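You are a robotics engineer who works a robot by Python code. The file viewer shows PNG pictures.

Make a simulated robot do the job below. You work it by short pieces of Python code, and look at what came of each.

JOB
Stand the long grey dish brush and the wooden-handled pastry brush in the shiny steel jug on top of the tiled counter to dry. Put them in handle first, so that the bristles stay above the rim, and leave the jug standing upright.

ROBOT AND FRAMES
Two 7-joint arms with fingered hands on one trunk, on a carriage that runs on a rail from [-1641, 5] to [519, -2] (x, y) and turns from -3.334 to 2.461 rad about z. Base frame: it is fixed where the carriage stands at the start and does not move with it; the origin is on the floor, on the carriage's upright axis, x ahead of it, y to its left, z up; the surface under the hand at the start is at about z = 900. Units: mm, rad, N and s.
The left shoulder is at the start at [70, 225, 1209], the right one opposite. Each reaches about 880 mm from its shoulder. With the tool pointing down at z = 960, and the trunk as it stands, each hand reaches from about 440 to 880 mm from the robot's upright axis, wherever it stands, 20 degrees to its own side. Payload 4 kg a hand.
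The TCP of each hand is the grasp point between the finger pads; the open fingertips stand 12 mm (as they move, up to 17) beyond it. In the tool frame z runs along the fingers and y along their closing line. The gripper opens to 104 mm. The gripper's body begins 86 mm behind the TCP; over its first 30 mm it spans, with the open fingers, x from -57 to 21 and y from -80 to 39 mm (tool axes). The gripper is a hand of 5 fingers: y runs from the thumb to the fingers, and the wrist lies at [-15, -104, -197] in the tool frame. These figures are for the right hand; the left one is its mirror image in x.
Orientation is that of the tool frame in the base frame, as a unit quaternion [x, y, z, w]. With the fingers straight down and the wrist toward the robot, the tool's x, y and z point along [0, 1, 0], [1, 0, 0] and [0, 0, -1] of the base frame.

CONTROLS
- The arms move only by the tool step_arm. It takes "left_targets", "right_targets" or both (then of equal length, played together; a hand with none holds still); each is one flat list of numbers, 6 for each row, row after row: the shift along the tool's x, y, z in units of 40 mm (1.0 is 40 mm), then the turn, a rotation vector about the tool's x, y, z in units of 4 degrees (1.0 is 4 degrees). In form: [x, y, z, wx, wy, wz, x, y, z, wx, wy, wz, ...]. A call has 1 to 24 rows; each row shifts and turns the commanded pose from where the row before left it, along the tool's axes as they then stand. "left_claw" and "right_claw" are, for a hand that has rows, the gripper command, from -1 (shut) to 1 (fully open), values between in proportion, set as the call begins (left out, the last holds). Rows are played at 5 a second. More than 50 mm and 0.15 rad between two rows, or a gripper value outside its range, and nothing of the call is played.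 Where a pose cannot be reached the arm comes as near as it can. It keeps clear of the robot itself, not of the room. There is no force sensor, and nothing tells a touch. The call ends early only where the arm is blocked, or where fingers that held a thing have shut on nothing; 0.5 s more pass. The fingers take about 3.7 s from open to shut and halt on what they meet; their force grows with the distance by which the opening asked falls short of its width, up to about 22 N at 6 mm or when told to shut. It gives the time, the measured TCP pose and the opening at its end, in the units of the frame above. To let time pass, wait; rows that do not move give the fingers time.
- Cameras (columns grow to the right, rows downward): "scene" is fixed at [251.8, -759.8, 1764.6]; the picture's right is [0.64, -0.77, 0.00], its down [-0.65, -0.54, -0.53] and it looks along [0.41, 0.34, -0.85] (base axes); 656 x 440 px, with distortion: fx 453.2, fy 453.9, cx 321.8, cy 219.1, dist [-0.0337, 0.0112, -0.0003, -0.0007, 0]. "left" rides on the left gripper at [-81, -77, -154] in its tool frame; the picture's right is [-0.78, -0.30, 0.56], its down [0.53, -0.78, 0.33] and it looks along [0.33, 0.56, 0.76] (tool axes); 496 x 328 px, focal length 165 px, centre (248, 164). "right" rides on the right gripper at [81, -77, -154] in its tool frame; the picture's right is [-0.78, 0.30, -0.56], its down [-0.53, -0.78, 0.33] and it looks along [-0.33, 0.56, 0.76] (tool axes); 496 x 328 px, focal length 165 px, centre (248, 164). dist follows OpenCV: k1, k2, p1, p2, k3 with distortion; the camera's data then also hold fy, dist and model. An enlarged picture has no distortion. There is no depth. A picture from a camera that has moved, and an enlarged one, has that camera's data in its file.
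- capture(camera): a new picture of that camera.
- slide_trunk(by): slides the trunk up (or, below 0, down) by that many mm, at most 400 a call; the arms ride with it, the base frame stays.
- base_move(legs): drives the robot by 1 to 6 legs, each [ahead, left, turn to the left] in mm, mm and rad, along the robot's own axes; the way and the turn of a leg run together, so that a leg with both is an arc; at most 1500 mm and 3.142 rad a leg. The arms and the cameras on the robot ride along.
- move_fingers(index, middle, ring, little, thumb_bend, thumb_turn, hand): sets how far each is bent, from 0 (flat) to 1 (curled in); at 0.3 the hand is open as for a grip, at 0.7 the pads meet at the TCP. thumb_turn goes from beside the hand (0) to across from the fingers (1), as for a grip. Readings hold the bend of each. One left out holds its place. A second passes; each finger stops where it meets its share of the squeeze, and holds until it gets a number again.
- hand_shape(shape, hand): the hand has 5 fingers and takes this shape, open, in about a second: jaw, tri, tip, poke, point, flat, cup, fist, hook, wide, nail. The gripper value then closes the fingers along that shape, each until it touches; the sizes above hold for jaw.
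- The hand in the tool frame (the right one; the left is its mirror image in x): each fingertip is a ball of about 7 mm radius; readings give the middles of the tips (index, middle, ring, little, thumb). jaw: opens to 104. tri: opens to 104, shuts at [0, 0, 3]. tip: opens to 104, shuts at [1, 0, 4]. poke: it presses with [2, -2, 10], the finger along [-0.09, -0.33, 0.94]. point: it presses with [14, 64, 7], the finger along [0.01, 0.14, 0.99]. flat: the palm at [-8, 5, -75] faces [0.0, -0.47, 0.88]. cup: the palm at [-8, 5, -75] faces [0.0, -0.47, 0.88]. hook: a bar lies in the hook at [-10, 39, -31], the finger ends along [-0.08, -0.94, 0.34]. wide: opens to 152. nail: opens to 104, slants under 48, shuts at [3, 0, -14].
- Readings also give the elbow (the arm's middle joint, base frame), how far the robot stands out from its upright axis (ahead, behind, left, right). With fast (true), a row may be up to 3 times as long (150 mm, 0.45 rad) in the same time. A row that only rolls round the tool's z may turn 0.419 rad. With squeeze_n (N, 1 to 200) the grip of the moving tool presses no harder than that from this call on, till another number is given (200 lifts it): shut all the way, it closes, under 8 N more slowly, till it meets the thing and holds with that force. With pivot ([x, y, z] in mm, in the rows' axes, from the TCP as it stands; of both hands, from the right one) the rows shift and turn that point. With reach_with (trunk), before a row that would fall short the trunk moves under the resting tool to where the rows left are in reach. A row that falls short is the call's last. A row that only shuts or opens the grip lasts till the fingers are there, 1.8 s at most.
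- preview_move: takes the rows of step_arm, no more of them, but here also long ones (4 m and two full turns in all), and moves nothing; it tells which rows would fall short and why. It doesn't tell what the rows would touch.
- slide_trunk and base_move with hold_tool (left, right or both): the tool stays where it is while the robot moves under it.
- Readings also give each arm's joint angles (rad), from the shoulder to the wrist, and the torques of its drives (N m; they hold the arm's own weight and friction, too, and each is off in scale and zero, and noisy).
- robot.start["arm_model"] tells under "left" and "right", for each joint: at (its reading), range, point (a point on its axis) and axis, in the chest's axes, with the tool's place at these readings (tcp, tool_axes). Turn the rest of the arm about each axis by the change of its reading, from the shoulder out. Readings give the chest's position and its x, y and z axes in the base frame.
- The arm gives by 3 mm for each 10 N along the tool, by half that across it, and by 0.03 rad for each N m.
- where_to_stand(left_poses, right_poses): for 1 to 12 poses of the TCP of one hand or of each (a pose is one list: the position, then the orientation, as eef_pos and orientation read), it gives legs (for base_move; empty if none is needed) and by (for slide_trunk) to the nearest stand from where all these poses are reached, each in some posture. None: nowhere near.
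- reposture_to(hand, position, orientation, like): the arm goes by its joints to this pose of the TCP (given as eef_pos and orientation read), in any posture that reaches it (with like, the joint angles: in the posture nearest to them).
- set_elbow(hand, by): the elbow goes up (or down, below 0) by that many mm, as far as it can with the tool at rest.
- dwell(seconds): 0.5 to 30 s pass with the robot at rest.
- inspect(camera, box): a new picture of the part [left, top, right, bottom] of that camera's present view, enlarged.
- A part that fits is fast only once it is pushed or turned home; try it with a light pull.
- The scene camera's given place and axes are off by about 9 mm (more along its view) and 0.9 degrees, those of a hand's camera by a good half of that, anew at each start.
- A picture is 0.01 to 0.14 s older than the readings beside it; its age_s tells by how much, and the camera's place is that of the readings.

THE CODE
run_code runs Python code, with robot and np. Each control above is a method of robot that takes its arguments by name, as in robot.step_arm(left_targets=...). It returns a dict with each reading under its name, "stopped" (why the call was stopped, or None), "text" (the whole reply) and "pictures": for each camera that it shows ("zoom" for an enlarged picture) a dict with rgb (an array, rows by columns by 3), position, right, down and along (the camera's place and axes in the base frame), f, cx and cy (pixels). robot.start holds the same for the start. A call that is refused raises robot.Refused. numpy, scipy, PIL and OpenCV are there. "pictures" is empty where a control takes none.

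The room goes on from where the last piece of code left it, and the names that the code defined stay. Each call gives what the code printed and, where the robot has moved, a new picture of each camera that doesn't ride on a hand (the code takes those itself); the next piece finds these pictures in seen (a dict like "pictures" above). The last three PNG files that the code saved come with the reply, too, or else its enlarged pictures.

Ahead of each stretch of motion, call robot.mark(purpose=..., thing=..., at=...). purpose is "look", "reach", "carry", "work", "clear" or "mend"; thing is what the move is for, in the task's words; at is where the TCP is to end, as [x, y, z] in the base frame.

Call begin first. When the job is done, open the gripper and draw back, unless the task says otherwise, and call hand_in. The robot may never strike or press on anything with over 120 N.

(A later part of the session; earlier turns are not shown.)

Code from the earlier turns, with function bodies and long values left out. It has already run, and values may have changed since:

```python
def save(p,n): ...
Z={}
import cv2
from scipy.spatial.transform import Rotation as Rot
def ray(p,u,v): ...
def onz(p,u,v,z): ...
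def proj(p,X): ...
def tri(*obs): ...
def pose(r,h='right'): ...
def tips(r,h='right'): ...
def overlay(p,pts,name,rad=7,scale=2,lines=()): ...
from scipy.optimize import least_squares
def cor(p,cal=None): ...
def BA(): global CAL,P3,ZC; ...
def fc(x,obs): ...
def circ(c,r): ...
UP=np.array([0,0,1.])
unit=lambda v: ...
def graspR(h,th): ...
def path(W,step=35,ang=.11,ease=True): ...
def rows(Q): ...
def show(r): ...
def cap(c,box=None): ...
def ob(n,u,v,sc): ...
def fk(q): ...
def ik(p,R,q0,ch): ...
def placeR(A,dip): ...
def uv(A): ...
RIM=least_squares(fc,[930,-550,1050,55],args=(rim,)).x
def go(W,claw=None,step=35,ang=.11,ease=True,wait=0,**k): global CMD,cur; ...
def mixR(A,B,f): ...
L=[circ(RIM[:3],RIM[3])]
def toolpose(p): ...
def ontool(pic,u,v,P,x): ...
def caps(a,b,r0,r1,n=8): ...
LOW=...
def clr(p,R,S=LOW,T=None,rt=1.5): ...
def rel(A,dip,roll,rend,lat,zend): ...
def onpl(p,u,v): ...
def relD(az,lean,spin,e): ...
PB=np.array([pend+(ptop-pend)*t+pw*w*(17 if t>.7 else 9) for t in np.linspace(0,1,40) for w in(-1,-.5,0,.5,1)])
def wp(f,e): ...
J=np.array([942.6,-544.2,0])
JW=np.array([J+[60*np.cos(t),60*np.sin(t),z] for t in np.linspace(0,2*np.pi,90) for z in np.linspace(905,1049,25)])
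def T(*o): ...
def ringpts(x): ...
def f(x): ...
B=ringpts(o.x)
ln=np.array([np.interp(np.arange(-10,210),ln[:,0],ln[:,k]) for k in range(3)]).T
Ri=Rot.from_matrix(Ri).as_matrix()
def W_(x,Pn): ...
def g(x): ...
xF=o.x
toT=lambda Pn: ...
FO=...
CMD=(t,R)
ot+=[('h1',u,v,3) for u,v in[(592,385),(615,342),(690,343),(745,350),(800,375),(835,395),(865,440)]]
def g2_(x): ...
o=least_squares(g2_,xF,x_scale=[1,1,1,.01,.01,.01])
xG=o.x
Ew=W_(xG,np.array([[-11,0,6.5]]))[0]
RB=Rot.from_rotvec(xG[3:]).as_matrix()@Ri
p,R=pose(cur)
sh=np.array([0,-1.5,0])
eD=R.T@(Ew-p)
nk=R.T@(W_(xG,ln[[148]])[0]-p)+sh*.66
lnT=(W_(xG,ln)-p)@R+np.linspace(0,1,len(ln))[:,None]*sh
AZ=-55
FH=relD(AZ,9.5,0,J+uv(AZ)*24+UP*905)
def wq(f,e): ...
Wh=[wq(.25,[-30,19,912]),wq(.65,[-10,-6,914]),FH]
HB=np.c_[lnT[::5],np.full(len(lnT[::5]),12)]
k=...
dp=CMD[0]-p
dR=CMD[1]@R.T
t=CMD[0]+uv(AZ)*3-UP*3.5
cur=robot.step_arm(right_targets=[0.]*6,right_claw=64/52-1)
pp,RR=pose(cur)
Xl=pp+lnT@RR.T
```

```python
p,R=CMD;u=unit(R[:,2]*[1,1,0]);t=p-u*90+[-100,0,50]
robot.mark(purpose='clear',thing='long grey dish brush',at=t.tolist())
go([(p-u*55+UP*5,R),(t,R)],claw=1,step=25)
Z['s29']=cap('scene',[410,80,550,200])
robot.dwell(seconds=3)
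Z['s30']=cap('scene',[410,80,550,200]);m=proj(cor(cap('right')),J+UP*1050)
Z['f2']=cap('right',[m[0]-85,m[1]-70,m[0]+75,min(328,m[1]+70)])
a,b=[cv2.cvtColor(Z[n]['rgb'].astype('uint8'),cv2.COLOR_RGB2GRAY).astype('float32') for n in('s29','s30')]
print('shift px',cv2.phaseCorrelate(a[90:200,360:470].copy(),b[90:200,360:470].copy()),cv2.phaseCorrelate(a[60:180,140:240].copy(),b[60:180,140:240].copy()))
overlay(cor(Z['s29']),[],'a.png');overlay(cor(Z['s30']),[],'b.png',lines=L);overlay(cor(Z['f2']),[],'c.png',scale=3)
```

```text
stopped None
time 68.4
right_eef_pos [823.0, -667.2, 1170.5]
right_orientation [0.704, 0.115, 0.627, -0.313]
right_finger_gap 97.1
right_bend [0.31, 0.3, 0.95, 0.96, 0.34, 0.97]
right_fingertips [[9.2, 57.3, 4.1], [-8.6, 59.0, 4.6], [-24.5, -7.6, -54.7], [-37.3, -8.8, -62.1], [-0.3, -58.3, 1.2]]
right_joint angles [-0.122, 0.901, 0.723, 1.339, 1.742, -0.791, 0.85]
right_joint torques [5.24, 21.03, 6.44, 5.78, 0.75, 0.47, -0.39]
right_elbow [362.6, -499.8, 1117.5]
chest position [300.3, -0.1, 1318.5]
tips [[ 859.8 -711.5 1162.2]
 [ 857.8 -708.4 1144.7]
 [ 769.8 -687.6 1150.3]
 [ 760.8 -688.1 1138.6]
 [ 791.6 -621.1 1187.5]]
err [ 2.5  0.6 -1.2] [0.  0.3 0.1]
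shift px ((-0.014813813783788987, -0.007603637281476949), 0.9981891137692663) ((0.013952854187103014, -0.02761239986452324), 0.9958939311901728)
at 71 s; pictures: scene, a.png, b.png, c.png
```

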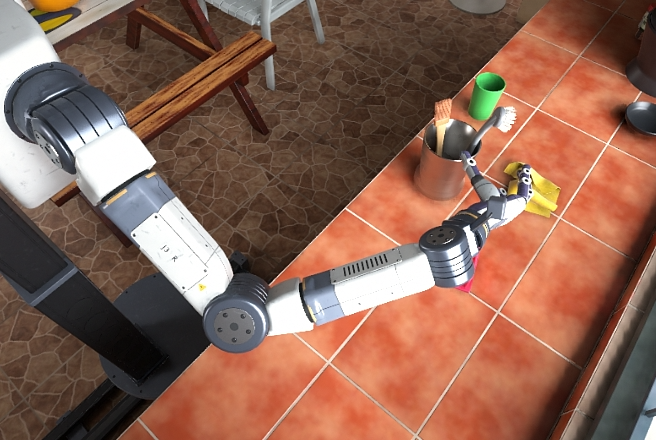

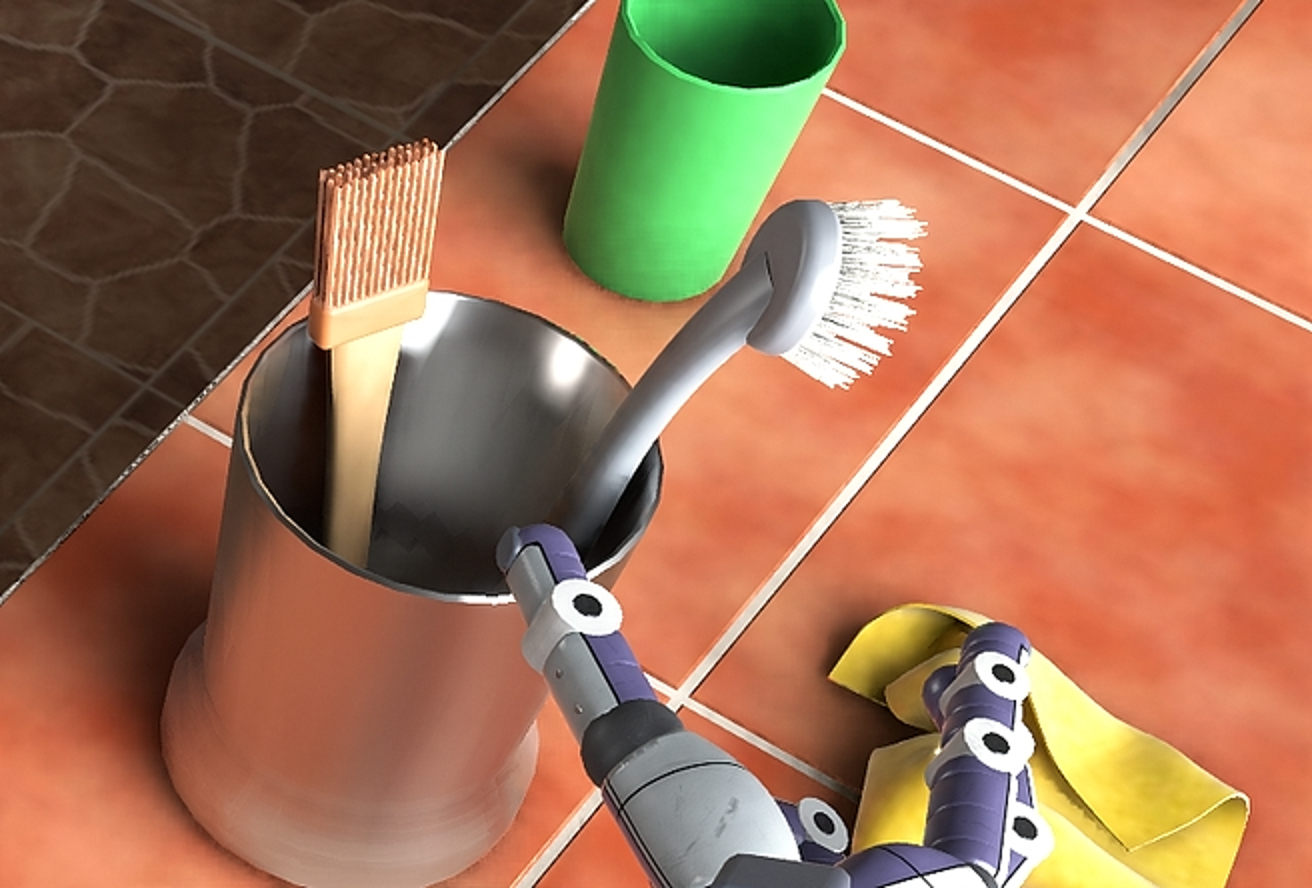

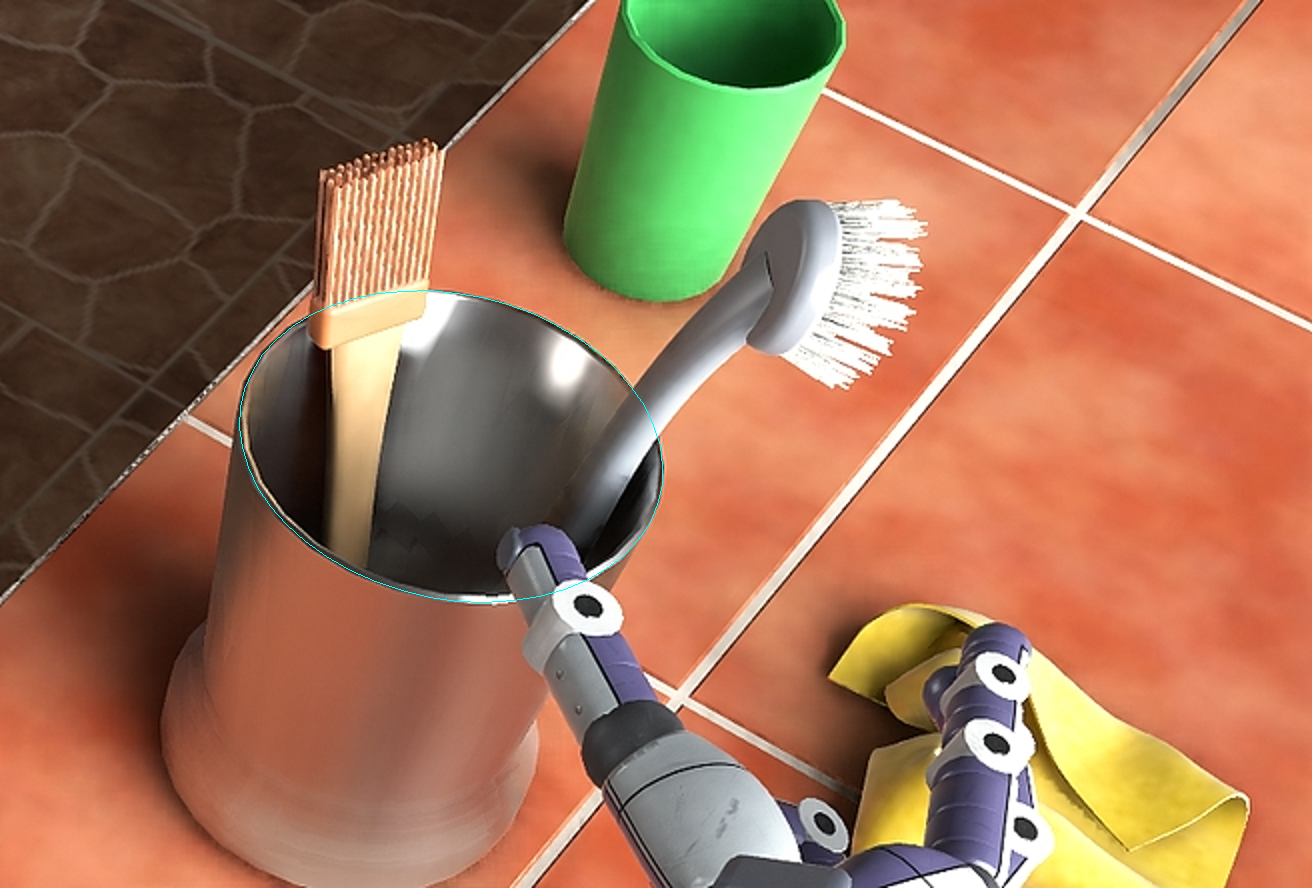

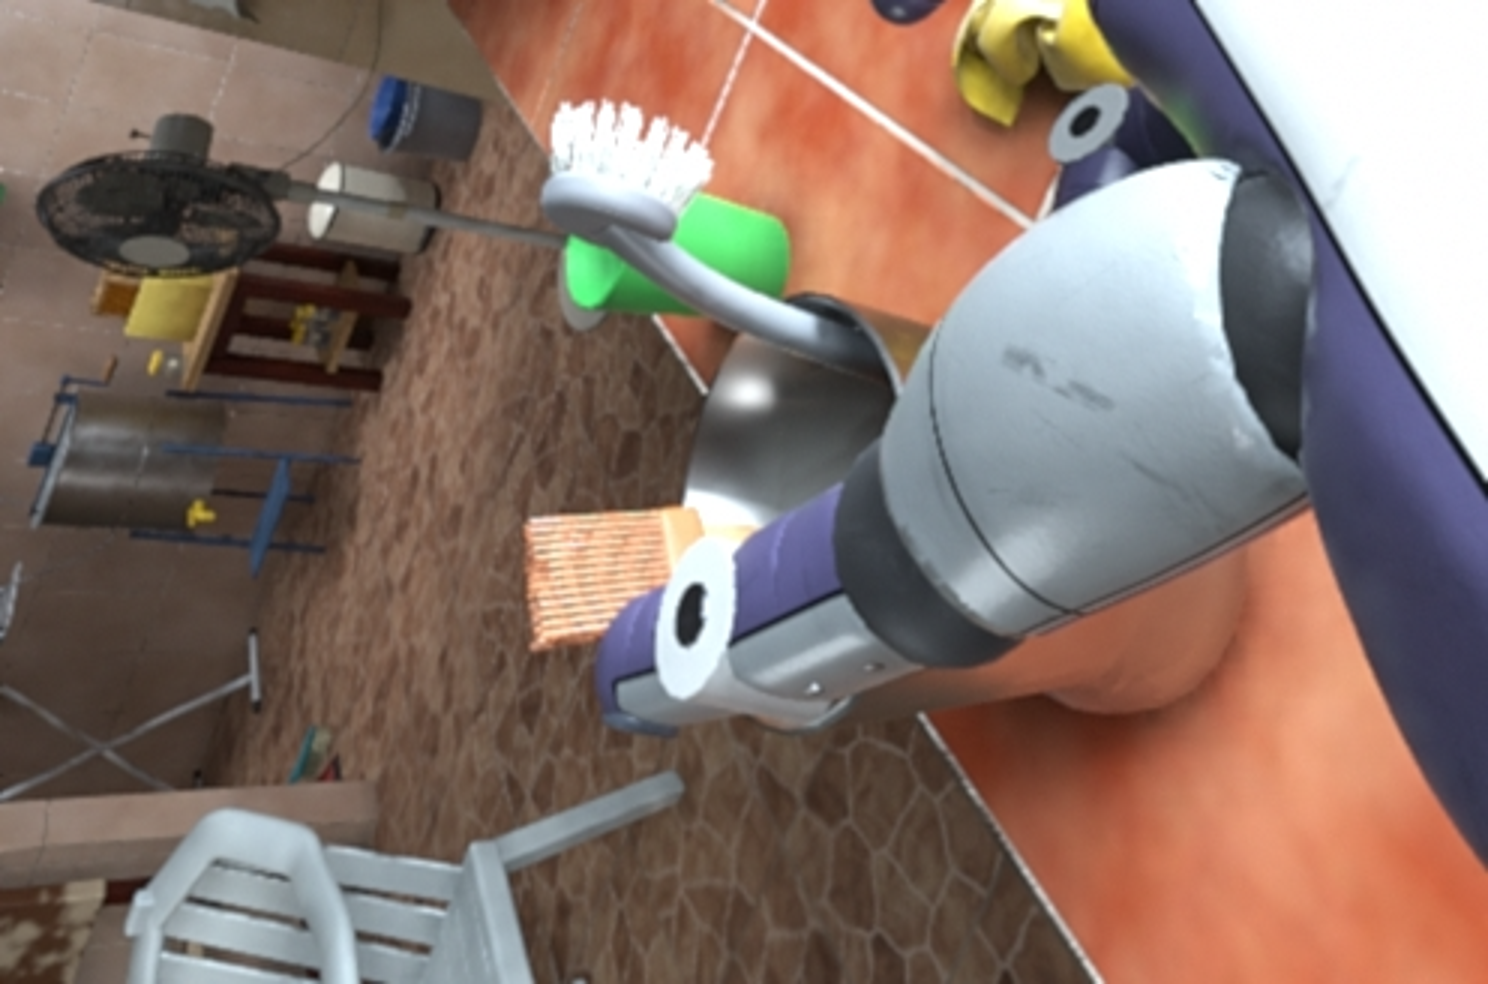

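```python
print('dish lowest',T(('s30',840,388,2),('f2',712,168,3)),'pastry root',T(('s30',425,279,2),('f2',665,508,3)),'rim',RIM[2])
```

```text
dish lowest (array([ 985.2, -628.7, 1095.6]), array([2.3, 2.3])) pastry root (array([ 985.6, -507.3, 1060.5]), array([0., 0.])) rim 1050.2855590296992
at 71 s; pictures: none, as the robot has not moved
```

Request:
hand_in()

```text
Handed in.
```

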